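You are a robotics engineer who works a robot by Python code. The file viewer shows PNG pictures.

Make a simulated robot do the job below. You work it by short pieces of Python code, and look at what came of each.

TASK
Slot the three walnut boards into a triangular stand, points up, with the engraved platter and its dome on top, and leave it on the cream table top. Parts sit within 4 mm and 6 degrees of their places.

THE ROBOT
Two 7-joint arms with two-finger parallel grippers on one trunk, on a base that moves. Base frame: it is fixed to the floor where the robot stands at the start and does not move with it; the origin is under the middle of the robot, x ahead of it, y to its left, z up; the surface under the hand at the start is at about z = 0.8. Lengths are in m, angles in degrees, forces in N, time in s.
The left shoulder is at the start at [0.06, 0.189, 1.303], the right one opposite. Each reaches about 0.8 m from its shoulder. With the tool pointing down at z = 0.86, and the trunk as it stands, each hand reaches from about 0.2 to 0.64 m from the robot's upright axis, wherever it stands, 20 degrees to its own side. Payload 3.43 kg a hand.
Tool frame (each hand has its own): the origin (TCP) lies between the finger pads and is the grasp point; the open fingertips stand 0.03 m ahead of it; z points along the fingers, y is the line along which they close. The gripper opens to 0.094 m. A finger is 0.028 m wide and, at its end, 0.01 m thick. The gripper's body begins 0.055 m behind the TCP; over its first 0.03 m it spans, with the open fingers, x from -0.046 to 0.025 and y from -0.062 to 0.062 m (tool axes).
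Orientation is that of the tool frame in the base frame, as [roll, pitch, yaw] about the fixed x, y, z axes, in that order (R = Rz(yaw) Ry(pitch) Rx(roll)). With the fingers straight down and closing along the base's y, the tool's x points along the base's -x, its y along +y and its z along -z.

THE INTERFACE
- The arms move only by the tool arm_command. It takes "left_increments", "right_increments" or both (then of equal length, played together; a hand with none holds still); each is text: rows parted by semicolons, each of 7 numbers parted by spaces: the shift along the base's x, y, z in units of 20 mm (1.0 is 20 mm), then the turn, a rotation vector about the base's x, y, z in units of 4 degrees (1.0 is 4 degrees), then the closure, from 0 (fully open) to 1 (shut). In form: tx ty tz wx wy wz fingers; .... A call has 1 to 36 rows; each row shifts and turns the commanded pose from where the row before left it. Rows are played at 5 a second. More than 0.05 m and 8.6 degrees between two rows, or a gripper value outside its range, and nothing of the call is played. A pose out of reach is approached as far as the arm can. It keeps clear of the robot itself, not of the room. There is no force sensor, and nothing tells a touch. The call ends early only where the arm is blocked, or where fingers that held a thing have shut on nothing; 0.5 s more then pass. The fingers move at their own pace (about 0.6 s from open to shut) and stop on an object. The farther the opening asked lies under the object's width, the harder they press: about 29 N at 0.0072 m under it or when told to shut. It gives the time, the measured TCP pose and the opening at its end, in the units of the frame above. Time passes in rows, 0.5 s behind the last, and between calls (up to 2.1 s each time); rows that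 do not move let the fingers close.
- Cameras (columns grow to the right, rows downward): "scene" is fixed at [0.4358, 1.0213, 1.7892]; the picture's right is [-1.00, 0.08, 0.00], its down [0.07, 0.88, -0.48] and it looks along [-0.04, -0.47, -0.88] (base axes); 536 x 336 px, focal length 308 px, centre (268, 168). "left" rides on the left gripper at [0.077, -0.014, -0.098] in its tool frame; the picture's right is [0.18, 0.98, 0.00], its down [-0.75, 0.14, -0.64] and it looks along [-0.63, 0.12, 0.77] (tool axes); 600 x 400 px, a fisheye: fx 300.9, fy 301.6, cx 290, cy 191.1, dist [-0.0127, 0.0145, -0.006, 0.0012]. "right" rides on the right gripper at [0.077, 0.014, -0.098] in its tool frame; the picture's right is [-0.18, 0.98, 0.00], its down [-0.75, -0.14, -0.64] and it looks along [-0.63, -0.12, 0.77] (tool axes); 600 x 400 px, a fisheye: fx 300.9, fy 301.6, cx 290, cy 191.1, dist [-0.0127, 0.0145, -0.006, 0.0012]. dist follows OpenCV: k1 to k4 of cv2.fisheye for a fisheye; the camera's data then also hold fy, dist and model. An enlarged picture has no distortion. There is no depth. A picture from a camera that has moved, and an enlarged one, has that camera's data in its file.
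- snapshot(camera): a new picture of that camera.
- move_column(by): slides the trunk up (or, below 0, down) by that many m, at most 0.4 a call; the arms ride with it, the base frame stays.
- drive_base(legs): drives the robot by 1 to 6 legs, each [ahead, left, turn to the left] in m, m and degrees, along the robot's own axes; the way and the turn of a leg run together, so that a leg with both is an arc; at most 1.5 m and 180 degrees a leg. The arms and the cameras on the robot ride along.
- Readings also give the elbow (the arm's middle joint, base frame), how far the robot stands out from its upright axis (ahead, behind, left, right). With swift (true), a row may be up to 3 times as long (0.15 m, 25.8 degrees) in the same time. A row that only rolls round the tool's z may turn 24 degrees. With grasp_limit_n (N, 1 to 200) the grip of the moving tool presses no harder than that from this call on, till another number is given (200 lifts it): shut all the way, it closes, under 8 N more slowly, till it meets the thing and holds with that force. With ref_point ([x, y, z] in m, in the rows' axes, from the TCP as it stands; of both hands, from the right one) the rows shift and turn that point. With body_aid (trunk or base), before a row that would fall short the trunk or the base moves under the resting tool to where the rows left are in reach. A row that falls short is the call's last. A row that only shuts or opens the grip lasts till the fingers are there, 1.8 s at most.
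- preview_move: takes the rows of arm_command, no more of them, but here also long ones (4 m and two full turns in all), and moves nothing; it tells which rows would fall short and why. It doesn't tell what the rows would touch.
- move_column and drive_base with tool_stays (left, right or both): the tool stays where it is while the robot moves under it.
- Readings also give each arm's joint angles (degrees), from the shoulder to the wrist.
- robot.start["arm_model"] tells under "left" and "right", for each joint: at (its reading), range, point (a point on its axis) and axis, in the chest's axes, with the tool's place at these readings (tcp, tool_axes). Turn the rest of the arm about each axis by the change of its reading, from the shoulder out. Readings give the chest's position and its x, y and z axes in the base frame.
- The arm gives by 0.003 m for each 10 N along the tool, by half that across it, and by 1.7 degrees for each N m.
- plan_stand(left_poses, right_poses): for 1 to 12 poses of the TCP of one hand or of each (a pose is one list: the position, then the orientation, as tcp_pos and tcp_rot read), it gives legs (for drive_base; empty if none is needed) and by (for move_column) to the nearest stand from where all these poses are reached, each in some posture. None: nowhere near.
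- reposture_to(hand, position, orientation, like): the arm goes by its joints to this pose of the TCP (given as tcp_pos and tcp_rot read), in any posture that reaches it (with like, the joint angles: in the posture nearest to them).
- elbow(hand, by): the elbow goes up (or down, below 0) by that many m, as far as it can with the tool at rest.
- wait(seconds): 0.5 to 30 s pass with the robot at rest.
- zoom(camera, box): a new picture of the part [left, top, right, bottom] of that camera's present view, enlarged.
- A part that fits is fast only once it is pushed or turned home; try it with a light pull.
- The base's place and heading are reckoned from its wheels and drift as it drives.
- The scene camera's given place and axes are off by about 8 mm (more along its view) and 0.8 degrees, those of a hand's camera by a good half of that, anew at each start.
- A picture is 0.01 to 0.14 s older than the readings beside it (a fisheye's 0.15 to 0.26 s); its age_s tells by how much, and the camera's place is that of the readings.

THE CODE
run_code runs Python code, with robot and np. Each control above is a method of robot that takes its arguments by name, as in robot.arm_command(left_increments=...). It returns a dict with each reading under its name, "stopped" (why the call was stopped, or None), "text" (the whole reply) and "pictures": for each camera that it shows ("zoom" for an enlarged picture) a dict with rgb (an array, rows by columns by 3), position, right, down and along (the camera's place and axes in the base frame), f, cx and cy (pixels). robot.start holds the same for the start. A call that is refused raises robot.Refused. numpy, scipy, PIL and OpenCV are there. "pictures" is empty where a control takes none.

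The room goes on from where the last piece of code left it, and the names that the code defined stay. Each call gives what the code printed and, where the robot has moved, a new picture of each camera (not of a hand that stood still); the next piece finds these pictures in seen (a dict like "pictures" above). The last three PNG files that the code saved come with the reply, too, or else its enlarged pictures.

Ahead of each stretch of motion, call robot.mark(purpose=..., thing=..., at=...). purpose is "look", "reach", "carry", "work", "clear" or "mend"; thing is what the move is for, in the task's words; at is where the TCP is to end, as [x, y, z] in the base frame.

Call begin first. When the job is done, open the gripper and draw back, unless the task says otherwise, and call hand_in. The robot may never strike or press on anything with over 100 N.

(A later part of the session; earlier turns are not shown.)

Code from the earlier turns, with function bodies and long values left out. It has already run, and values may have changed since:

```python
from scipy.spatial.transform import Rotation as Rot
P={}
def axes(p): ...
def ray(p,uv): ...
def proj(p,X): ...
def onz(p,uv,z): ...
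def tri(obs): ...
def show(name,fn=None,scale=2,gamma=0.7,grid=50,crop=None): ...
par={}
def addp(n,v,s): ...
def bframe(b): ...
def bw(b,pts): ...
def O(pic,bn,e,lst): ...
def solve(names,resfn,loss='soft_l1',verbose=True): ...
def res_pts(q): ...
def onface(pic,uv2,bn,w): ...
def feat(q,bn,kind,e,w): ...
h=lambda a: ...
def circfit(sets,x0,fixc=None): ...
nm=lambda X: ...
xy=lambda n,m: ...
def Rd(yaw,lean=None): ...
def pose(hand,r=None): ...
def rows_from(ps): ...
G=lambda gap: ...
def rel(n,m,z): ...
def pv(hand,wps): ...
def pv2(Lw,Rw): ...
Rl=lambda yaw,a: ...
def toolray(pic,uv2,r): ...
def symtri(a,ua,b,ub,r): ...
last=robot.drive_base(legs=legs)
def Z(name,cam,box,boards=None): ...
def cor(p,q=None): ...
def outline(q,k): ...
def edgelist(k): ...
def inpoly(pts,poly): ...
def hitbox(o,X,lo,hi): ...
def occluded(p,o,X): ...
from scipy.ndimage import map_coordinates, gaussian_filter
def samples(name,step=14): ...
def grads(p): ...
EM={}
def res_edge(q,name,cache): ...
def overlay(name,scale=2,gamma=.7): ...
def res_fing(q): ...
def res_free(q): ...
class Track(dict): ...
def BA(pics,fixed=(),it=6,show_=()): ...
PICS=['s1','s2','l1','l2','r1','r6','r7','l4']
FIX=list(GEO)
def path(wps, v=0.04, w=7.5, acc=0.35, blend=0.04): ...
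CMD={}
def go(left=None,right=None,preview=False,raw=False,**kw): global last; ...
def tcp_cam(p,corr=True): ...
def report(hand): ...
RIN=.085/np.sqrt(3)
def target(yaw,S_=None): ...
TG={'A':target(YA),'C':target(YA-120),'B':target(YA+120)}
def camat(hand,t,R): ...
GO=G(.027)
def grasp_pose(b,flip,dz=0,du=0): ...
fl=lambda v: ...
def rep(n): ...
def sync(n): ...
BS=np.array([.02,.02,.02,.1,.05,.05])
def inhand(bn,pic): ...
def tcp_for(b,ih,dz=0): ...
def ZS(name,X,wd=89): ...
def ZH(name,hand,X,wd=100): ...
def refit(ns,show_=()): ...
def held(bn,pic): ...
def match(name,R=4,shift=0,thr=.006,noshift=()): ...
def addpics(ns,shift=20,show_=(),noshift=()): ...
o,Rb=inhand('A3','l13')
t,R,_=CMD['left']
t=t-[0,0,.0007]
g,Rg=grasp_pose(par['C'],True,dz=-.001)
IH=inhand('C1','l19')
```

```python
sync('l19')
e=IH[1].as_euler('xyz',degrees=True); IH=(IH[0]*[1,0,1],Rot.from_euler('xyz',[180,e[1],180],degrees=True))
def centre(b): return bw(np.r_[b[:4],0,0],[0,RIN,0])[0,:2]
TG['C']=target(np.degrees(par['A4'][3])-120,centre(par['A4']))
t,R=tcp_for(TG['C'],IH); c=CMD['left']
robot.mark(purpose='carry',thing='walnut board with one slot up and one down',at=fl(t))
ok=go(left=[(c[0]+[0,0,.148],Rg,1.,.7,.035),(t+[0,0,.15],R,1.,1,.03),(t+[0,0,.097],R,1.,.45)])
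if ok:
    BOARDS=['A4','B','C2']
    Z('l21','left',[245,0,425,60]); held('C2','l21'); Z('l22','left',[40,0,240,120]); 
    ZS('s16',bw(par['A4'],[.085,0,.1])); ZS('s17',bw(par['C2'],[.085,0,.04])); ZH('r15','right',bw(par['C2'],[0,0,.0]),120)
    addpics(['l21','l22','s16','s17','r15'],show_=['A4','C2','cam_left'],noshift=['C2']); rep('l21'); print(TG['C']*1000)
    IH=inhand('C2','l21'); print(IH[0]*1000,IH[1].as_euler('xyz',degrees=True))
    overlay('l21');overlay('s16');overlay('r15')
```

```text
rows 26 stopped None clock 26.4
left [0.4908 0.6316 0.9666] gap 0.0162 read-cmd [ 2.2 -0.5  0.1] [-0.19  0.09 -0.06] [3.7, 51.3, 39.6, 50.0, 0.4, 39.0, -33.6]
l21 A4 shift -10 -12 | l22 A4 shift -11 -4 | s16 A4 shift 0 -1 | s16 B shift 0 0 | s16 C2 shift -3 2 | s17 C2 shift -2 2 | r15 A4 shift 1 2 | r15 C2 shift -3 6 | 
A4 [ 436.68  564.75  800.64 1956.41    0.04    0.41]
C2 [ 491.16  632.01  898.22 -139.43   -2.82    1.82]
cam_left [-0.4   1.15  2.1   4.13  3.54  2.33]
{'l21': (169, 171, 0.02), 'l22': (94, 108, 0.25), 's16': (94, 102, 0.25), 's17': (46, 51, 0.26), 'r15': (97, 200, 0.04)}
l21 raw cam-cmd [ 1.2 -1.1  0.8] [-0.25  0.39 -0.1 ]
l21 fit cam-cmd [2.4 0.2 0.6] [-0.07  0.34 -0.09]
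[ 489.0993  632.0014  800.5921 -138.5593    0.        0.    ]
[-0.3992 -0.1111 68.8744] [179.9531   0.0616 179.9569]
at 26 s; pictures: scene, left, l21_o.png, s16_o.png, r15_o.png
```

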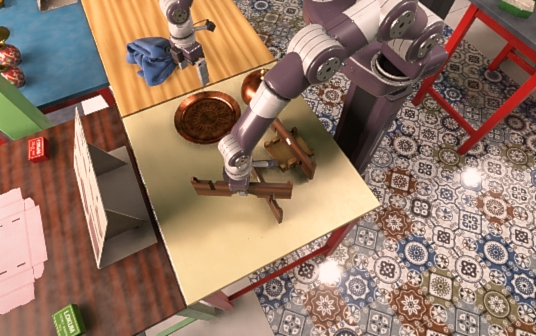

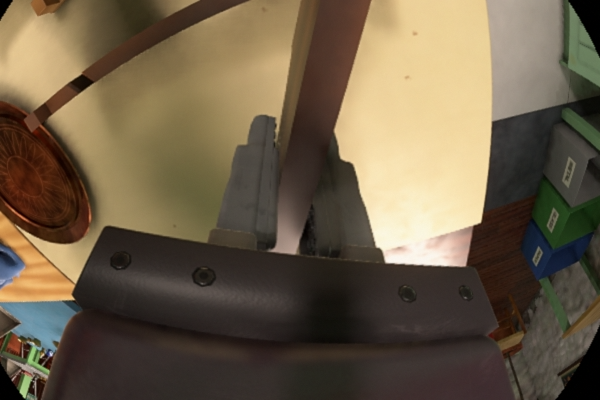

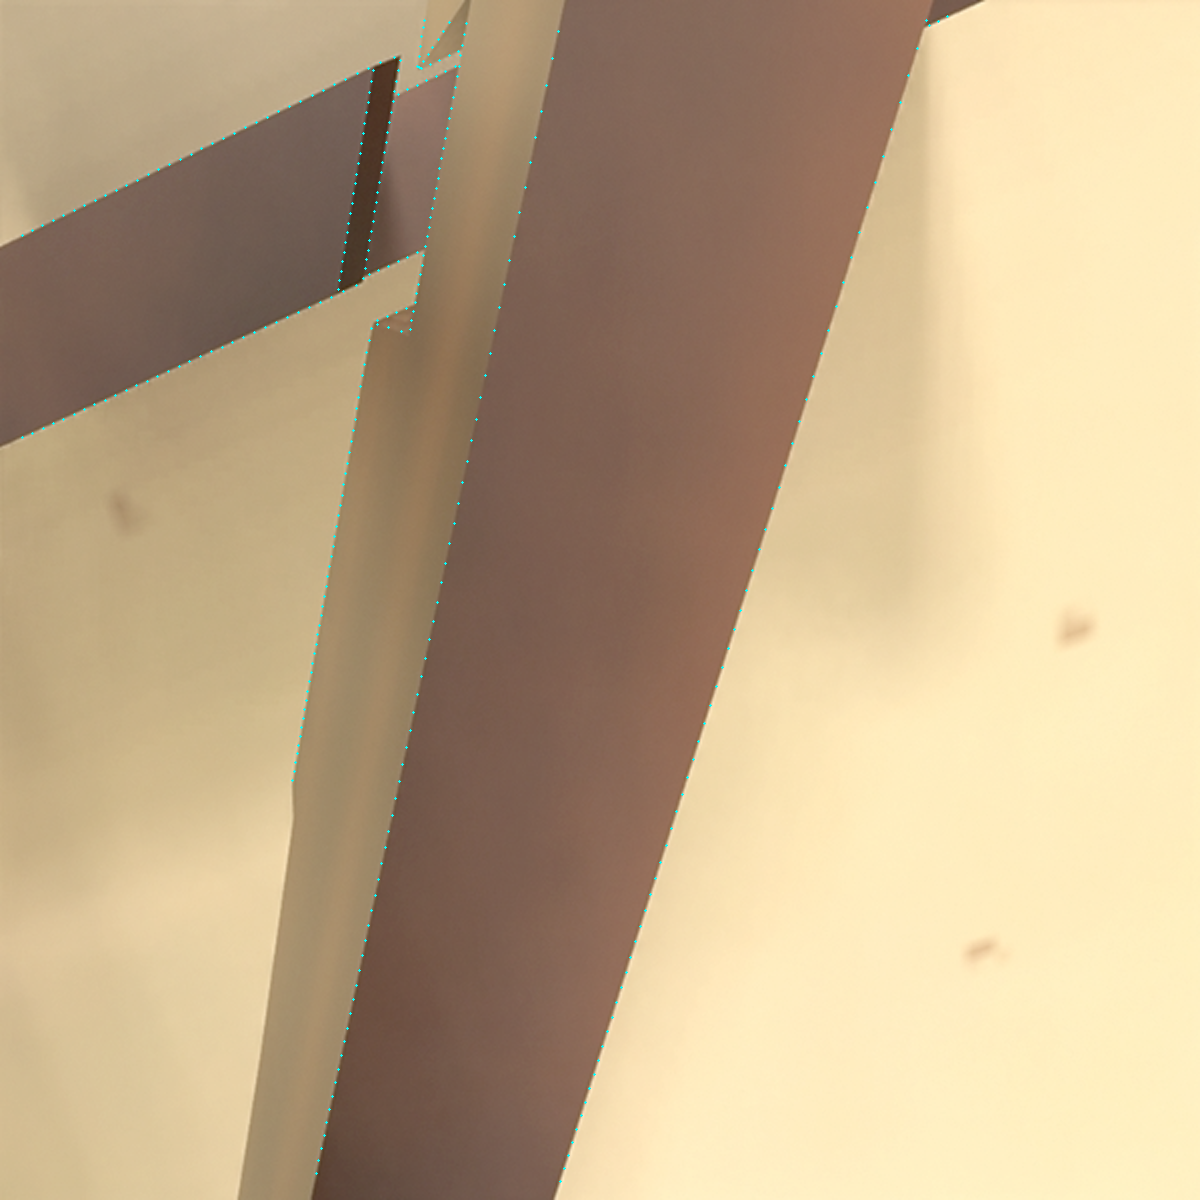

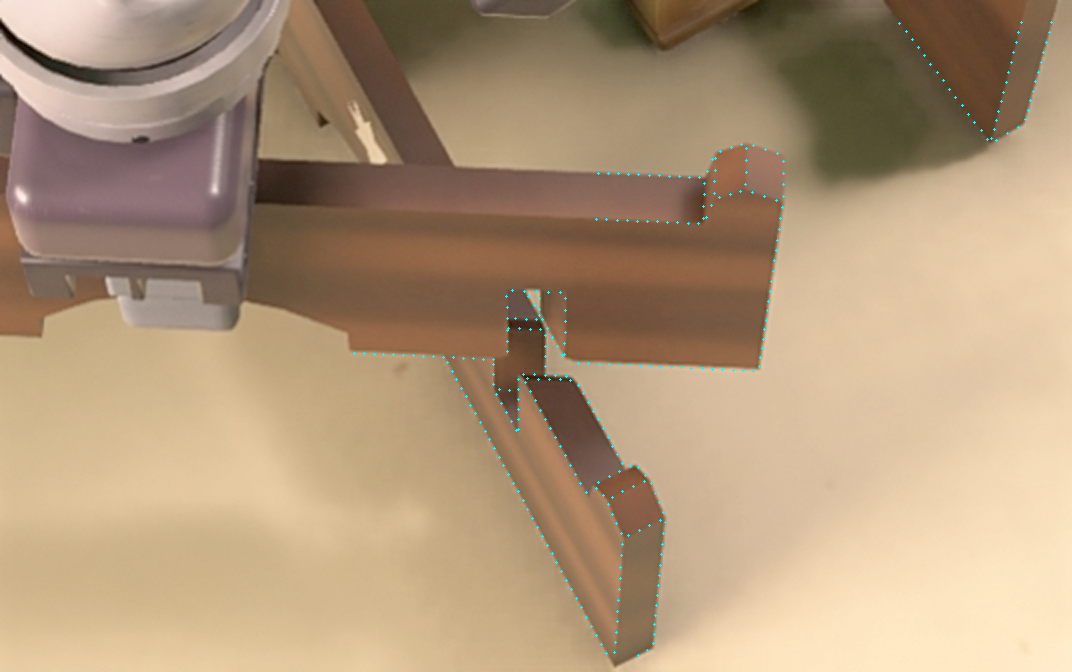

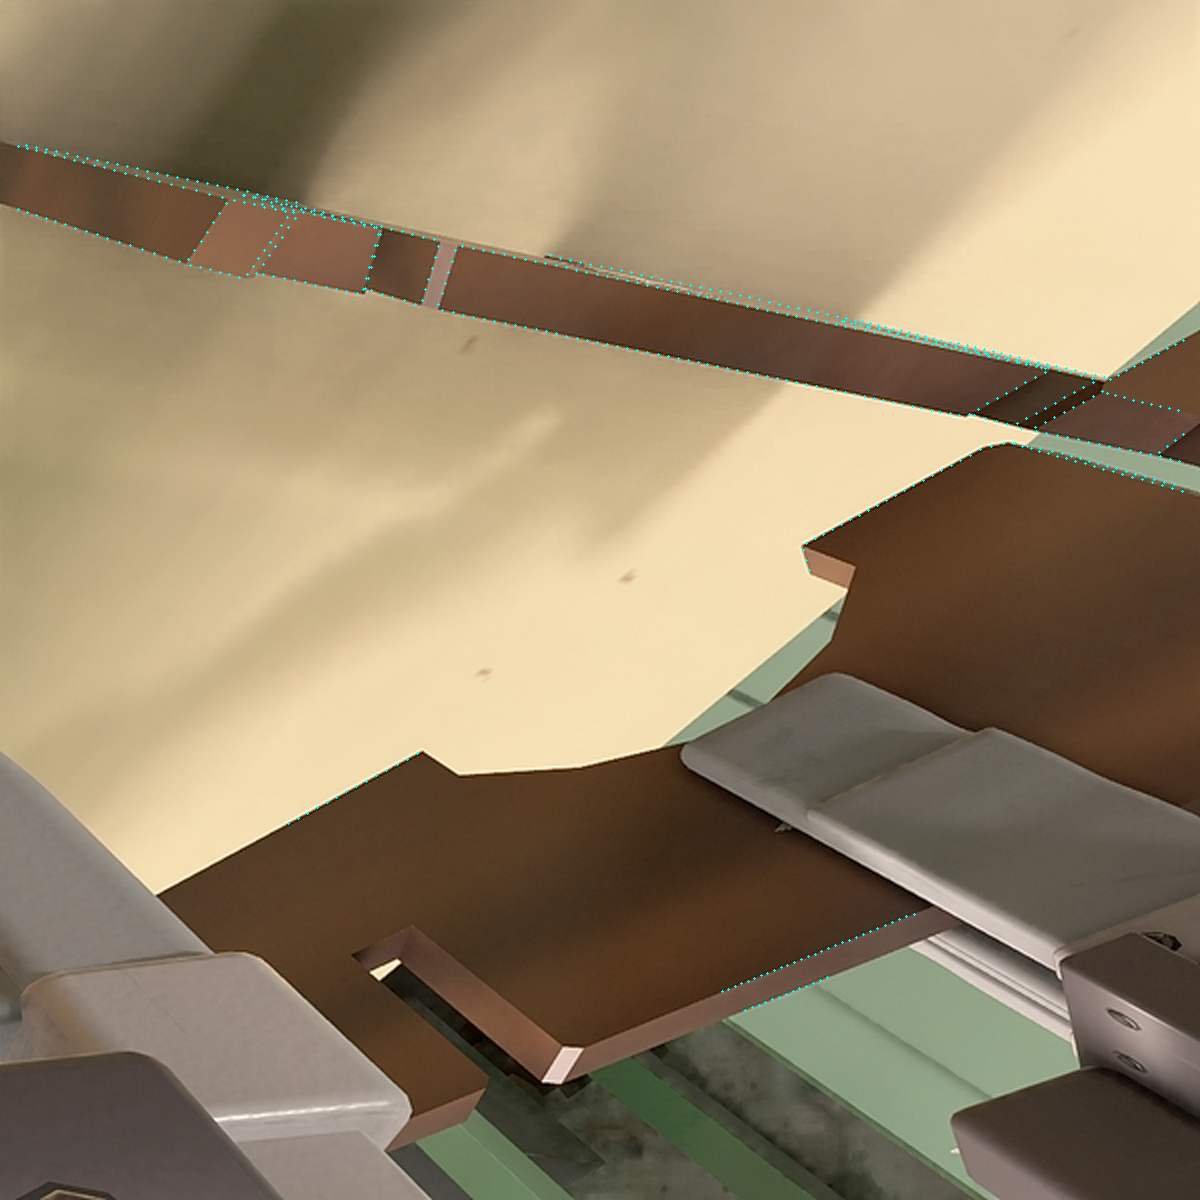

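```python
sync('l21')
TG['C']=target(np.degrees(par['A4'][3])-120,centre(par['A4']))
t,R=tcp_for(TG['C'],IH)
robot.mark(purpose='work',thing='walnut board with one slot up and one down',at=fl(t))
go(left=[(t+[0,0,.092],R,1.,.15,.002),(t+[0,0,.050],R,1.,.25)])
def joint(a,b,hh=.045):
    # slot at a's +u end against slot at b's -u end
    out=[]
    for z in (par['zt'][0]+.045,par['zt'][0]+.09):
        pa=bw(par[a],[.085,0,z-par[a][2]])[0]; pb=bw(par[b],[-.085,0,z-par[b][2]])[0]; d=(pb-pa)*1000
        out+= [round(float(d@bframe(par[a])[1][:,1]),2),round(float(d@bframe(par[b])[1][:,1]),2)]
    dz=(bw(par[b],[-.085,0,0])[0,2]-bw(par[a],[.085,0,0])[0,2])*1000
    print(a,b,'across a / across b (low, high)',out,'dz',round(dz,2),'angle',round((np.degrees(par[a][3]-par[b][3]))%360-120,2))
addp('A5',par['A4'],np.array([.003,.003,.001,.02,.01,.001])); BOARDS=['A5','B','C3']
Z('l23','left',[245,0,425,60]); held('C3','l23'); Z('l24','left',[20,0,240,140]); 
ZS('s18',bw(par['A4'],[.085,0,.07])); ZS('s19',bw(par['C3'],[.085,0,.04])); ZH('r16','right',bw(par['C3'],[0,0,.0]),120)
addpics(['l23','l24','s18','s19','r16'],show_=['A4','A5','C3'],noshift=['C3']); rep('l23'); print(TG['C']*1000)
joint('A5','C3'); IH=inhand('C3','l23'); print(IH[0]*1000,IH[1].as_euler('xyz',degrees=True))
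overlay('l23');overlay('s18')
```

```text
rows 6 stopped None clock 28.1
left [0.4853 0.633  0.9193] gap 0.0162 read-cmd [-3.3  1.1 -0.3] [-0.27 -0.13 -0.05] [4.0, 59.5, 38.7, 45.8, 0.4, 36.0, -33.9]
l23 A5 shift 4 -7 | l24 A5 shift -2 -2 | s18 A5 shift 0 1 | s18 C3 shift -2 -1 | s19 C3 shift -2 0 | r16 A5 shift 2 2 | r16 C3 shift 0 3 | 
A4 [ 436.61  564.75  800.34 1956.51    0.1     0.45]
A5 [ 436.6   565.12  800.74 1956.47    0.69    1.09]
C3 [ 486.93  632.21  850.38 -139.04   -5.62    2.71]
{'l23': (177, 181, 0.05), 'l24': (105, 113, 0.24), 's18': (77, 83, 0.21), 's19': (46, 48, 0.22), 'r16': (101, 203, 0.03)}
l23 raw cam-cmd [-2.8  0.7 -0.4] [-0.38  0.06 -0.14]
l23 fit cam-cmd [-2.1  0.8  0. ] [-0.34  0.08 -0.1 ]
[ 488.9061  631.8153  800.6931 -137.9847    0.        0.    ]
A5 C3 across a / across b (low, high) [1.75, -0.23, 1.55, -0.04] dz 49.96 angle 0.06
[-0.6068 -0.0358 69.2335] [179.9797  -0.0652 179.9207]
at 28 s; pictures: scene, left, l23_o.png, s18_o.png
```

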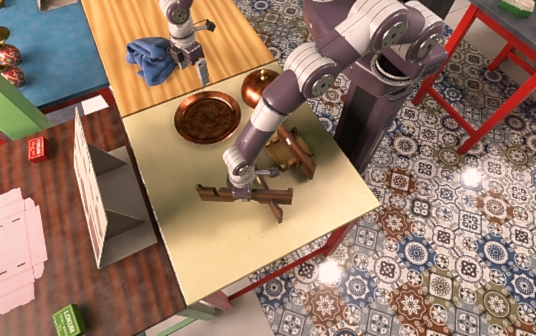

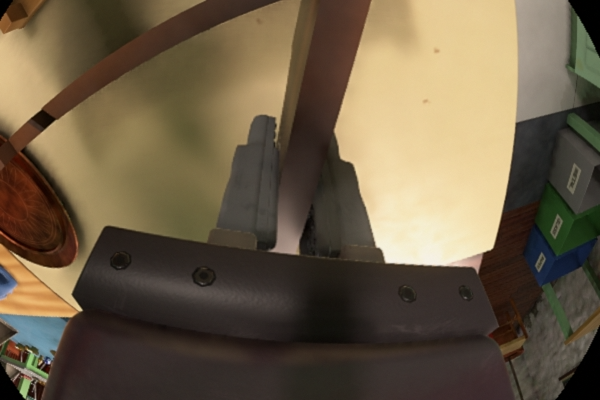

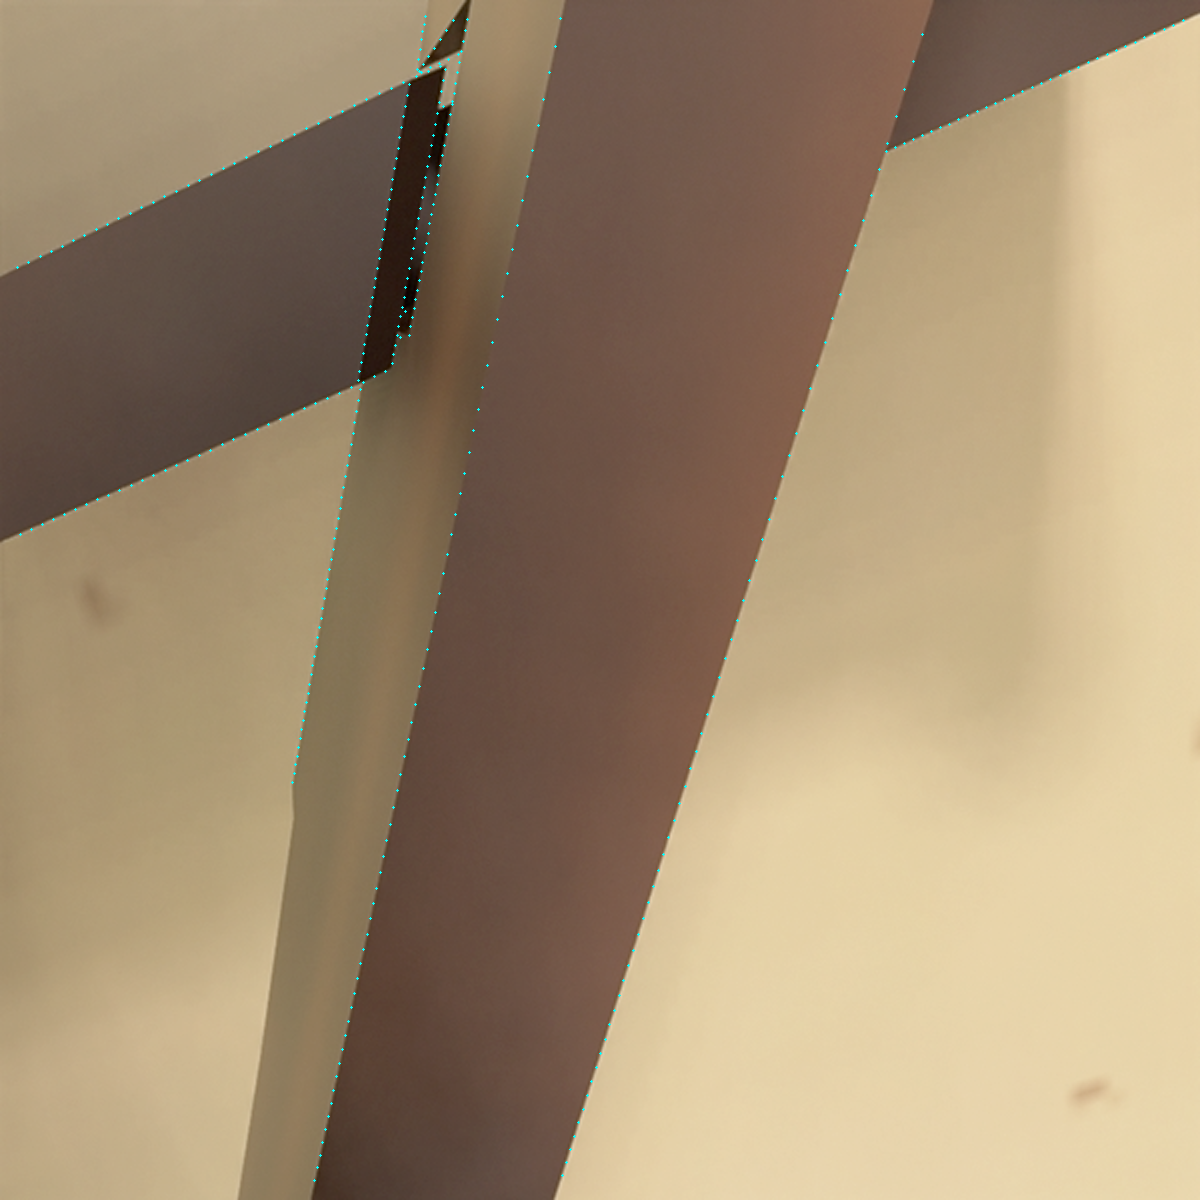

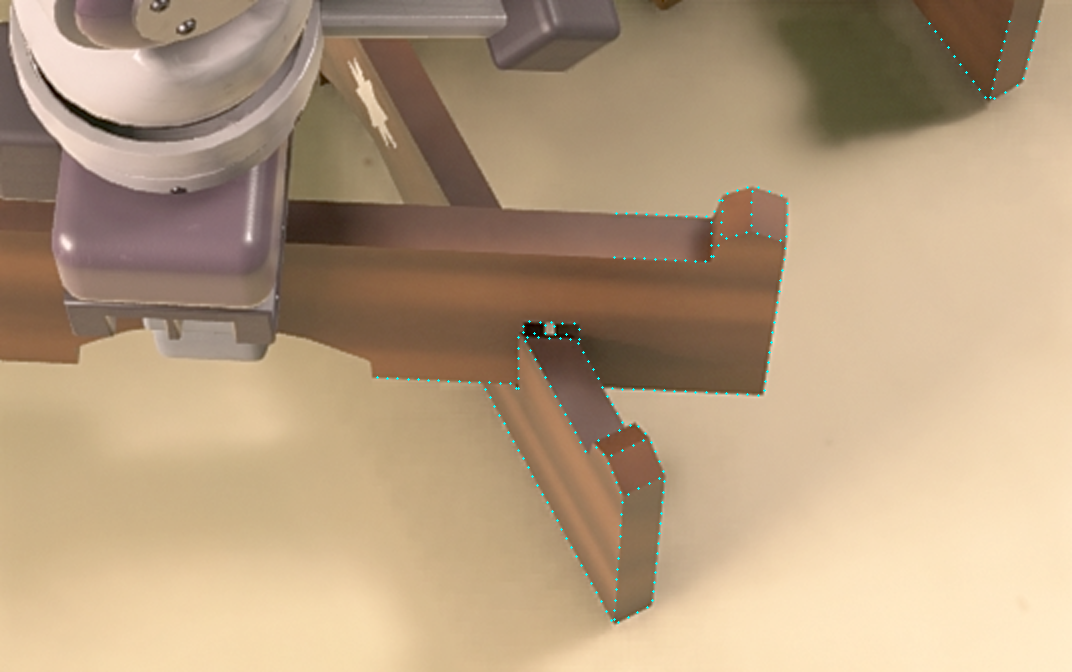

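```python
c=CMD['left']; d=np.r_[TG['C'][:2]-par['C3'][:2],0]*.9; R=Rot.from_rotvec([.003,0,0])*c[1]
go(left=[(c[0]+d+[0,0,-.002],R,1.),(c[0]+d+[0,0,-.005],R,1.),(c[0]+d+[0,0,-.009],R,1.),(c[0]+d+[0,0,-.014],R,1.)],raw=True)
addp('A6',par['A4'],np.array([.003,.003,.001,.02,.01,.001])); BOARDS=['A6','B','C4']
Z('l25','left',[245,0,425,60]); held('C4','l25'); Z('l26','left',[20,0,240,140]); 
ZS('s20',bw(par['A4'],[.085,0,.07])); ZS('s21',bw(par['C4'],[.085,0,.04]))
addpics(['l25','l26','s20','s21'],show_=['A4','A6','C4'],noshift=['C4']); rep('l25'); print(TG['C']*1000)
joint('A6','C4'); IH=inhand('C4','l25'); print(IH[0]*1000,IH[1].as_euler('xyz',degrees=True))
overlay('s20')
```

```text
rows 4 stopped None clock 29.3
left [0.4879 0.6319 0.9052] gap 0.0162 read-cmd [-2.5  0.3 -0.4] [-0.01  0.02 -0.15] [3.5, 62.2, 37.9, 44.2, -0.4, 35.5, -32.9]
l25 A6 shift -20 -20 | l26 A6 shift -12 -6 | s20 A6 shift 1 0 | s20 C4 shift -2 2 | s21 C4 shift -3 1 | 
A4 [ 436.47  564.74  800.25 1956.75    0.13    0.38]
A6 [ 436.55  564.56  800.43 1957.32   -5.86    1.72]
C4 [ 488.93  631.12  836.54 -140.46    3.44    4.47]
{'l25': (157, 158, 0.06), 'l26': (111, 113, 0.25), 's20': (69, 80, 0.05), 's21': (45, 48, 0.22)}
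l25 raw cam-cmd [-3.  -1.3  0.2] [-0.03  0.1  -0.09]
l25 fit cam-cmd [-1.7 -0.6  0.3] [ 0.01  0.12 -0.14]
[ 488.9061  631.8153  800.6931 -137.9847    0.        0.    ]
A6 C4 across a / across b (low, high) [-0.42, -0.2, -0.78, -0.29] dz 36.64 angle 0.19
[-0.4696 -0.0269 69.3075] [179.9904  -0.0549 179.9596]
at 29 s; pictures: scene, left, s20_o.png
```

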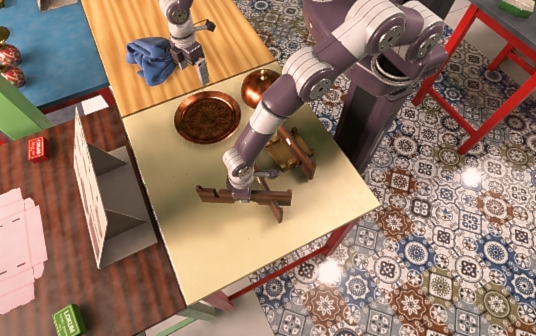

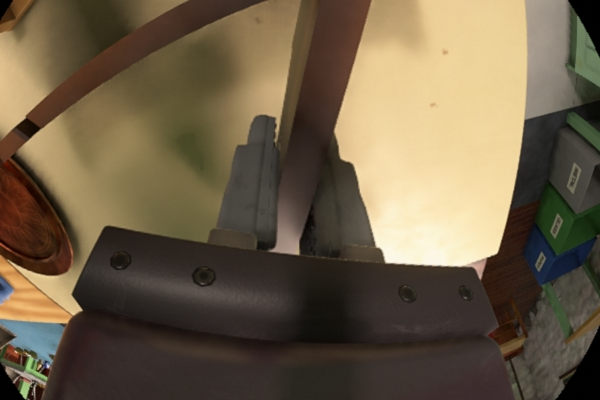

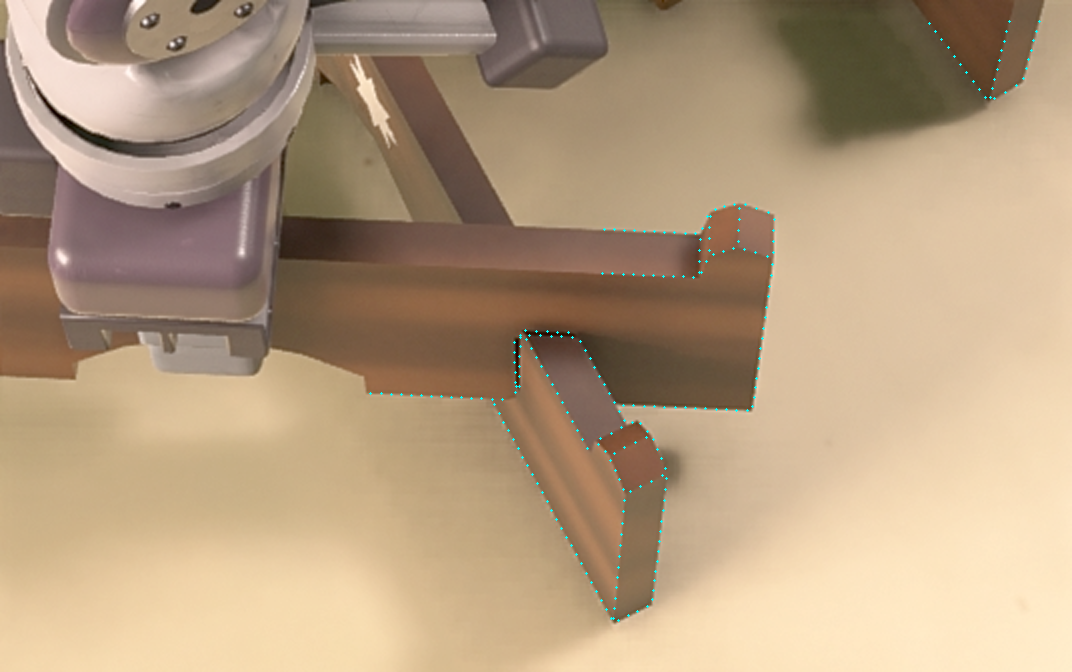

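```python
c=CMD['left']; R=Rot.from_rotvec([-.001,-.002,.0025])*c[1]; t=c[0]+[-.0003,.0003,-.038]
go(left=path([c,(t,R,1.,.22)])[1:]+[(t,R,1.)],raw=True)
addp('A7',par['A4'],np.array([.003,.003,.001,.02,.01,.001])); BOARDS=['A7','B','C5']
Z('l27','left',[245,0,425,60]); held('C5','l27'); Z('l28','left',[0,0,240,160]); 
ZS('s22',bw(par['A4'],[.085,0,.07])); ZS('s23',bw(par['C5'],[.085,0,.04])); ZH('r17','right',bw(par['C5'],[0,0,.04]),120)
addpics(['l27','l28','s22','s23','r17'],show_=['A4','A7','C5'],noshift=['C5']); rep('l27')
joint('A7','C5'); IH=inhand('C5','l27'); print(IH[0]*1000,IH[1].as_euler('xyz',degrees=True))
overlay('s22'); overlay('l27')
```

```text
rows 6 stopped None clock 30.7
left [0.4873 0.6312 0.8697] gap 0.0162 read-cmd [-2.8 -0.7  2.1] [ 0.02 -0.07  0.11] [3.6, 70.5, 35.1, 39.4, -0.1, 34.7, -32.7]
l27 A7 shift -9 -14 | l28 A7 shift -8 -2 | s22 A7 shift 0 -1 | s22 C5 shift -2 0 | s23 C5 shift -2 0 | r17 A7 shift 4 -4 | r17 C5 shift 1 -1 | 
A4 [ 436.37  564.76  800.13 1956.72    0.13    0.36]
A7 [ 436.68  564.12  800.51 1958.16   -1.3     0.34]
C5 [ 489.36  631.17  800.52 -134.3     2.01   -0.62]
{'l27': (140, 171, 0.02), 'l28': (74, 76, 0.24), 's22': (67, 72, 0.05), 's23': (40, 47, 0.2), 'r17': (121, 204, 0.03)}
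l27 raw cam-cmd [-2.2 -0.8  2.4] [-0.02 -0.02  0.11]
l27 fit cam-cmd [-1.5 -0.7  2.3] [-0.04 -0.06  0.12]
A7 C5 across a / across b (low, high) [-0.4, -0.26, -0.39, -0.34] dz -0.02 angle -0.11
[-0.6356 -0.0349 69.3874] [ 179.968    -0.0627 -179.9945]
at 31 s; pictures: scene, left, s22_o.png, l27_o.png
```

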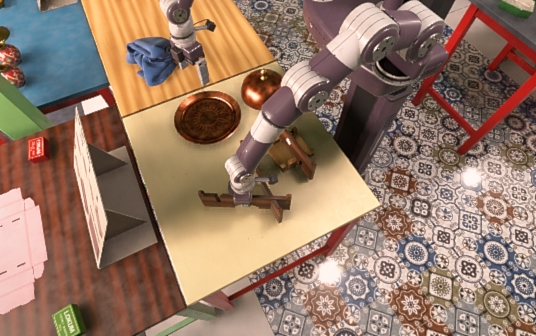

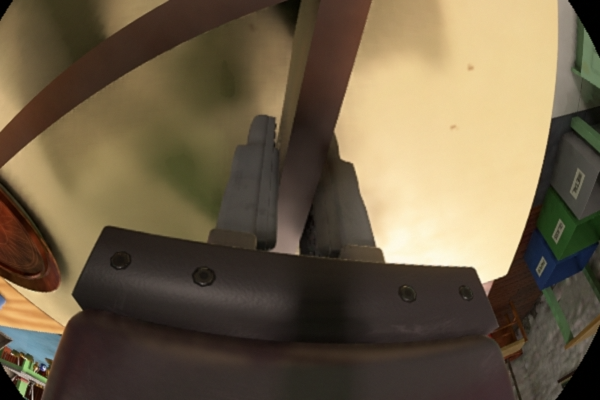

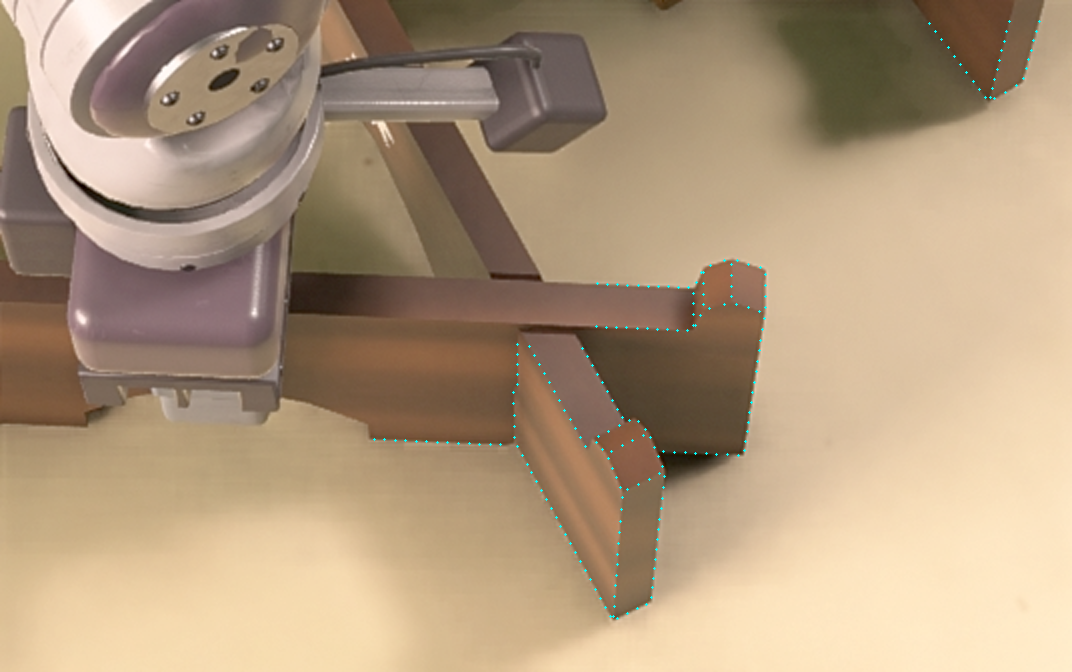

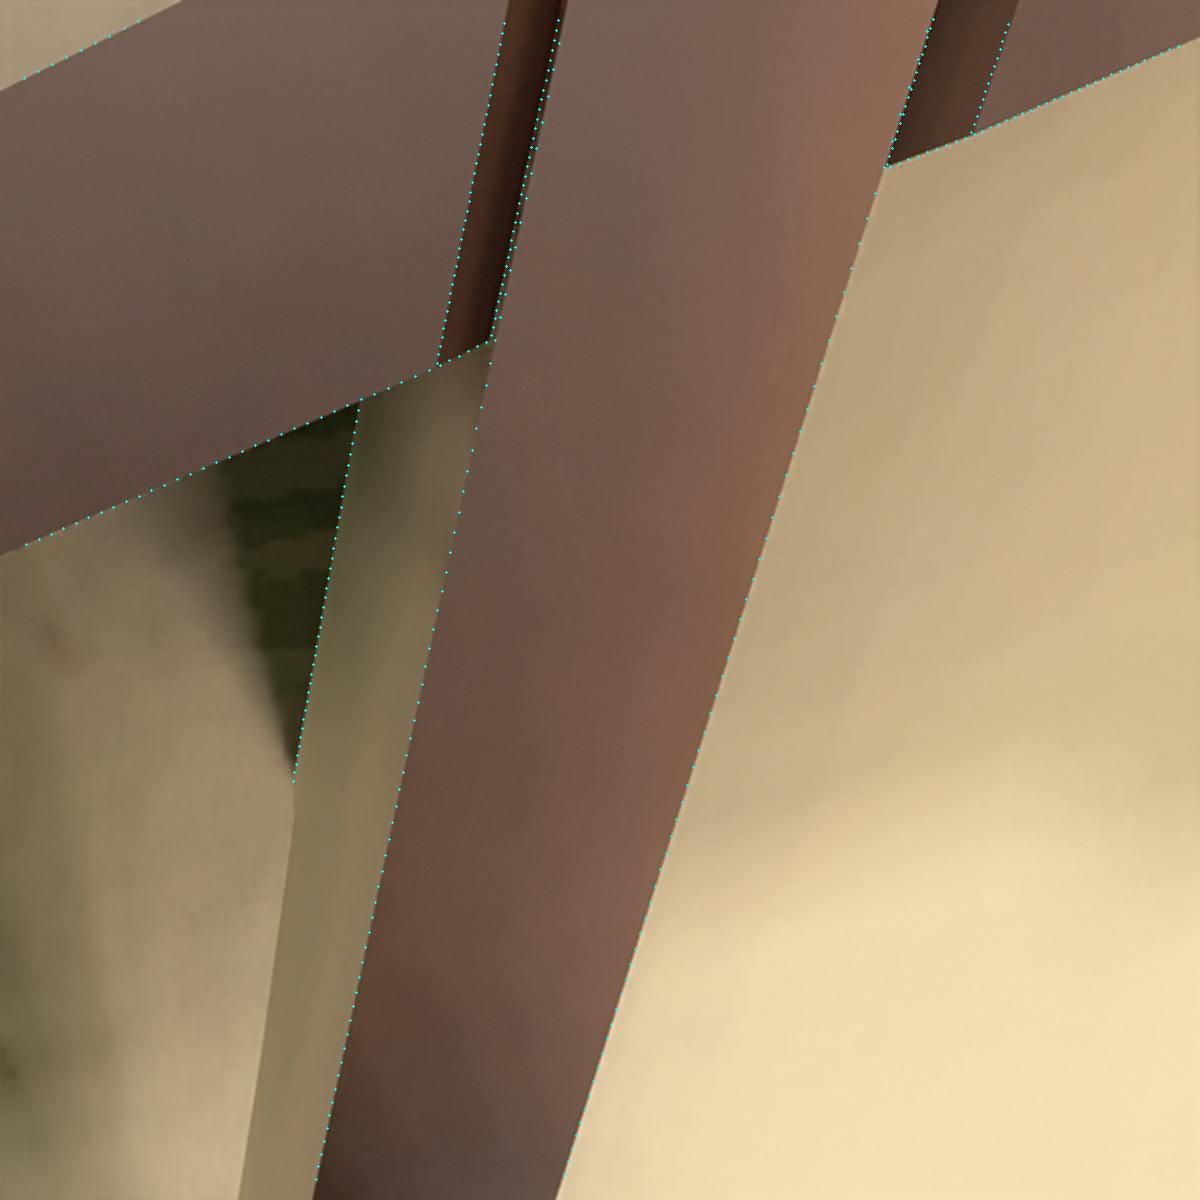

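```python
c=CMD['left']; CMD['left']=(c[0]+[-.0015,-.0006,.0008],c[1],1.); t,R,_=CMD['left']
robot.mark(purpose='clear',thing='walnut board with one slot up and one down',at=fl(t+[0,0,.09]))
go(left=[(t+[0,0,.001],R,G(.012)),(t+[0,0,.001],R,G(.019)),(t+[0,0,.001],R,GO)],raw=True)
g,Rg=grasp_pose(par['B'],False)
robot.mark(purpose='reach',thing='walnut board with both slots down',at=fl(g))
if last['left_finger_gap']>.024 and go(left=[(t+[0,0,.10],R,GO,.6,.03),(g+[0,0,.085],Rg,GO)]):
    FS=np.array([.003,.003,.001,.02,.001,.001])
    addp('A8',np.r_[par['A7'][:4],0,0],FS); addp('C6',np.r_[par['C5'][:4],0,0],FS); BOARDS=['A8','B','C6']
    ZS('s24',bw(par['A8'],[.085,0,.05])); ZS('s25',bw(par['A8'],[-.08,0,.05])); ZS('s26',bw(par['C6'],[.06,0,.05])); Z('l29','left',[200,20,420,240]); Z('l30','left',[440,20,600,180]); ZH('r18','right',bw(par['C6'],[0,.03,.04]),130)
    addpics(['s24','s25','s26','l29','l30','r18'],show_=['A8','C6','B','cam_left']); rep('l29'); joint('A8','C6')
    overlay('l29');overlay('l30')
```

```text
rows 3 stopped None clock 31.8
left [0.4882 0.6296 0.868 ] gap 0.0268 read-cmd [-0.4 -1.7 -1.4] [-0.08 -0.05  0.11] [3.5, 70.6, 35.1, 39.3, 0.1, 34.6, -32.9]
rows 14 stopped None clock 35.4
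left [0.3191 0.422  0.9622] gap 0.0268 read-cmd [-2.1 -1.7 -1.1] [-0.09  0.18  0.26] [-22.6, 15.0, 69.2, 89.7, -0.1, 6.2, -62.1]
s24 A8 shift 0 0 | s24 C6 shift 0 0 | s25 A8 shift 0 -1 | s26 A8 shift 0 0 | s26 C6 shift 0 0 | l29 A8 shift 1 1 | l29 B shift 3 0 | l30 A8 shift 2 0 | l30 B shift 3 -7 | l30 C6 shift 3 0 | r18 A8 shift -2 2 | r18 C6 shift -2 2 | 
A8 [ 436.8   564.    800.41 1957.65   -0.11    0.4 ]
C6 [ 489.38  631.05  800.26 -135.3    -0.37    0.37]
B [ 321.29  423.8   808.48 2034.17    0.41   -0.03]
cam_left [-0.41  1.04  2.53  4.28  3.68  2.01]
{'s24': (118, 138, 0.05), 's25': (69, 80, 0.2), 's26': (105, 119, 0.2), 'l29': (124, 149, 0.06), 'l30': (330, 377, 0.03), 'r18': (144, 229, 0.03)}
l29 raw cam-cmd [-0.1 -0.4  0.4] [-0.01  0.24  0.2 ]
l29 fit cam-cmd [-0.2 -1.  -0.4] [-0.05  0.32  0.25]
A8 C6 across a / across b (low, high) [-0.34, -0.14, -0.37, -0.14] dz -0.08 angle -0.08
at 35 s; pictures: scene, left, l29_o.png, l30_o.png
```

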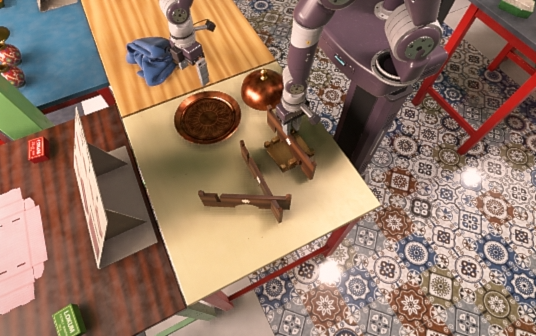

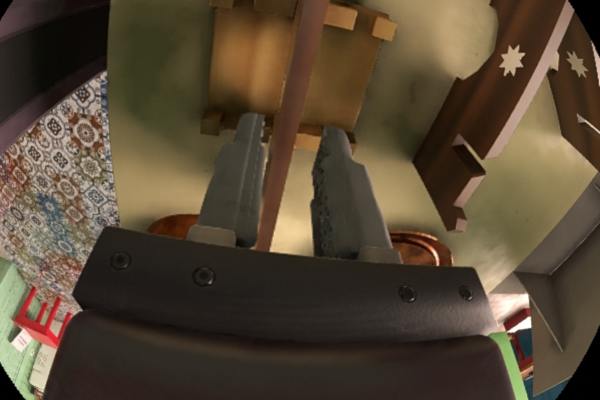

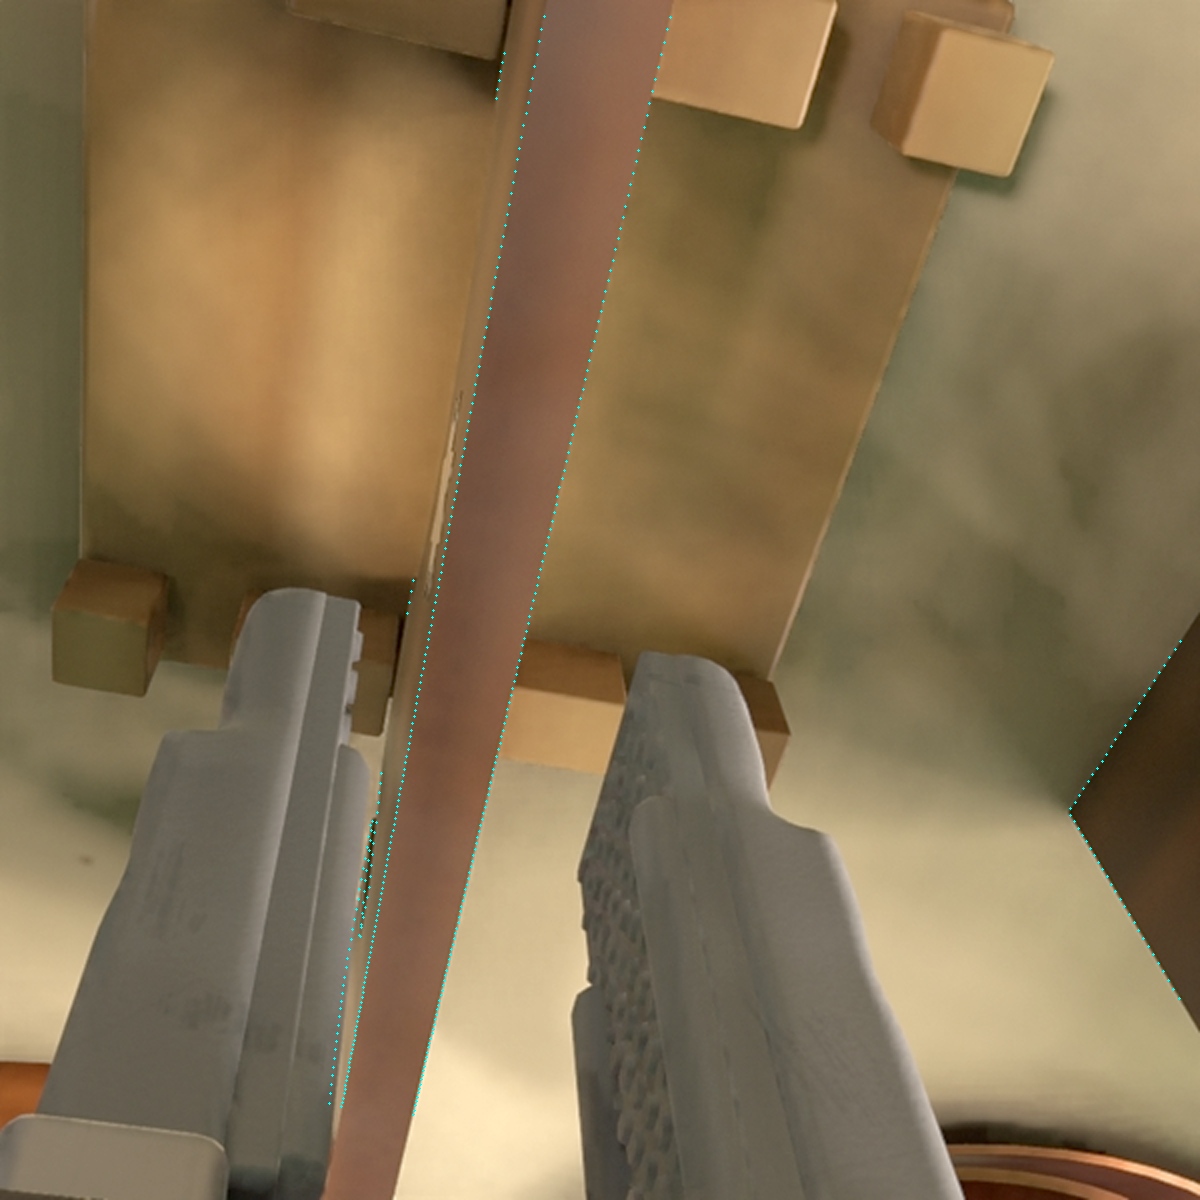

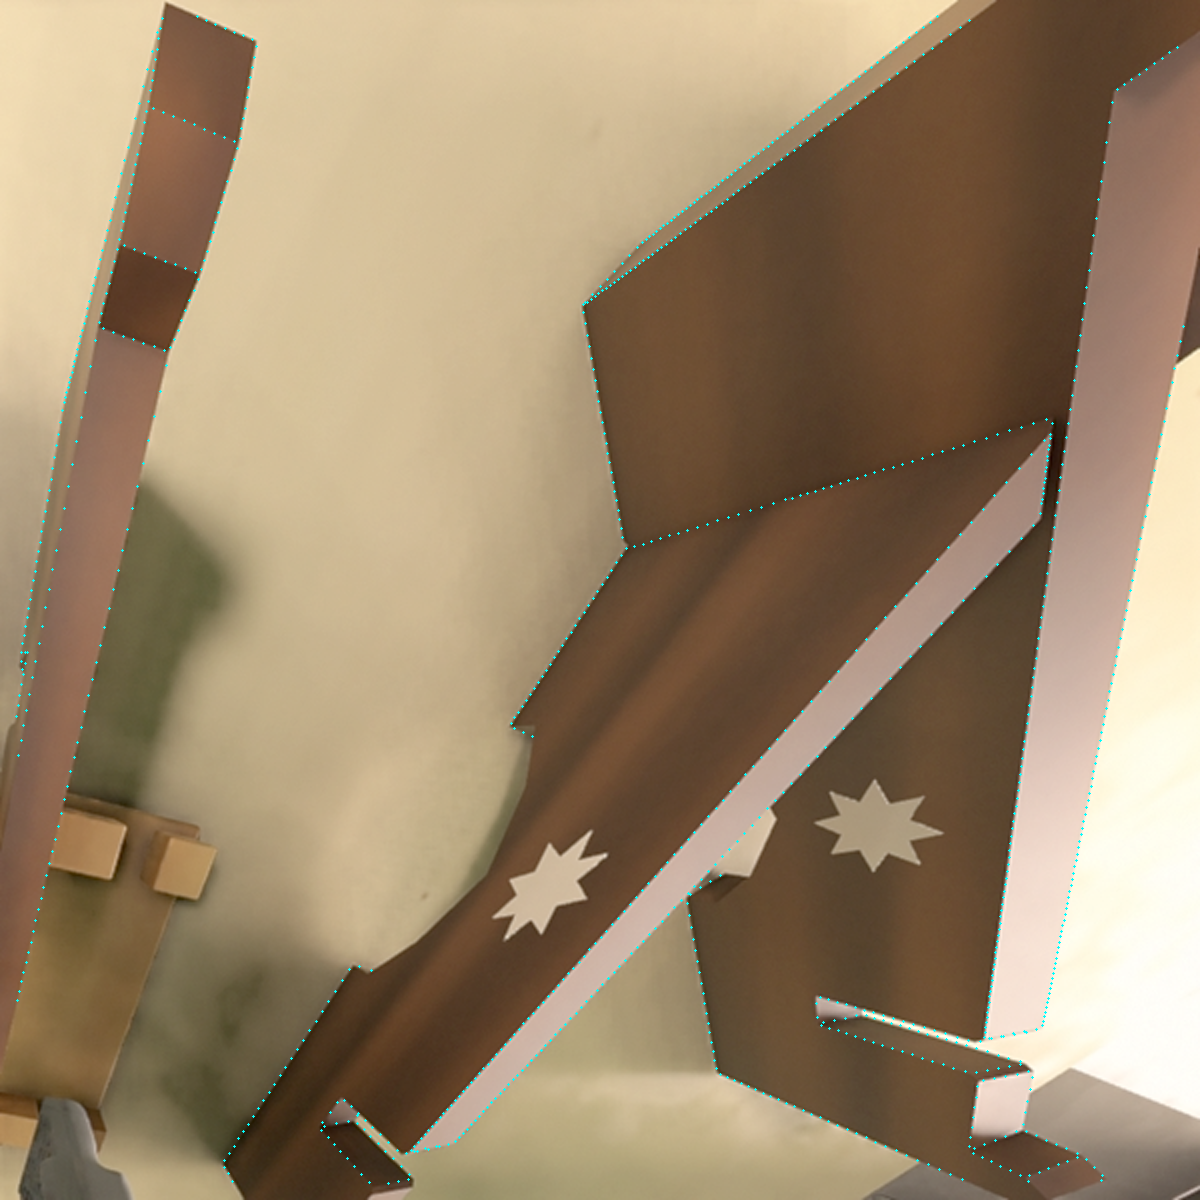

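```python
def sync(n,k=1.):
    p=P[n]; t,R=tcp_cam(p); c=CMD[p['cam']]; CMD[p['cam']]=(c[0]+k*(t-c[0]),Rot.from_rotvec(k*(R*c[1].inv()).as_rotvec())*c[1],c[2])
sync('l29',.7)
g,Rg=grasp_pose(par['B'],False,dz=-.001)
go(left=path([CMD['left'],(g+[0,0,.055],Rg,GO,.6),(g,Rg,GO,.5)])[1:]+[(g,Rg,1.)],raw=True)
addp('B1',par['B'],BS); BOARDS=['A8','B1','C6']
Z('l31','left',[440,60,600,220]); Z('l32','left',[245,0,425,60]); Z('s27','scene',[255,135,344,191]); Z('s28','scene',[240,96,329,152])
addpics(['l31','l32','s27','s28'],show_=['B','B1']); rep('l32')
IH=inhand('B1','l32'); print(IH[0]*1000,IH[1].as_euler('xyz',degrees=True))
overlay('l32')
```

```text
rows 7 stopped None clock 37.5
left [0.3213 0.4255 0.8757] gap 0.0162 read-cmd [ 0.   1.7 -1.8] [-0.09 -0.04 -0.25] [-22.0, 32.0, 76.1, 70.8, 1.9, 0.9, -65.2]
l31 A8 shift 1 1 | l31 B1 shift 2 -1 | l31 C6 shift 3 1 | l32 B1 shift 4 5 | s27 A8 shift 1 2 | s27 B1 shift -1 0 | 
B [ 321.3   423.81  808.47 2034.18    0.29   -0.  ]
B1 [ 321.42  423.76  808.53 2031.      0.71    0.92]
{'l31': (211, 221, 0.24), 'l32': (89, 91, 0.02), 's27': (64, 65, 0.21), 's28': (10, 10, 0.23)}
l32 raw cam-cmd [-0.3  1.2 -1.2] [-0.03 -0.13 -0.24]
l32 fit cam-cmd [-0.4  1.1 -1.6] [-0.1  -0.02 -0.27]
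[-1.1452 -0.0169 67.3891] [-179.9849    0.0473   -0.0922]
at 38 s; pictures: scene, left, l32_o.png
```

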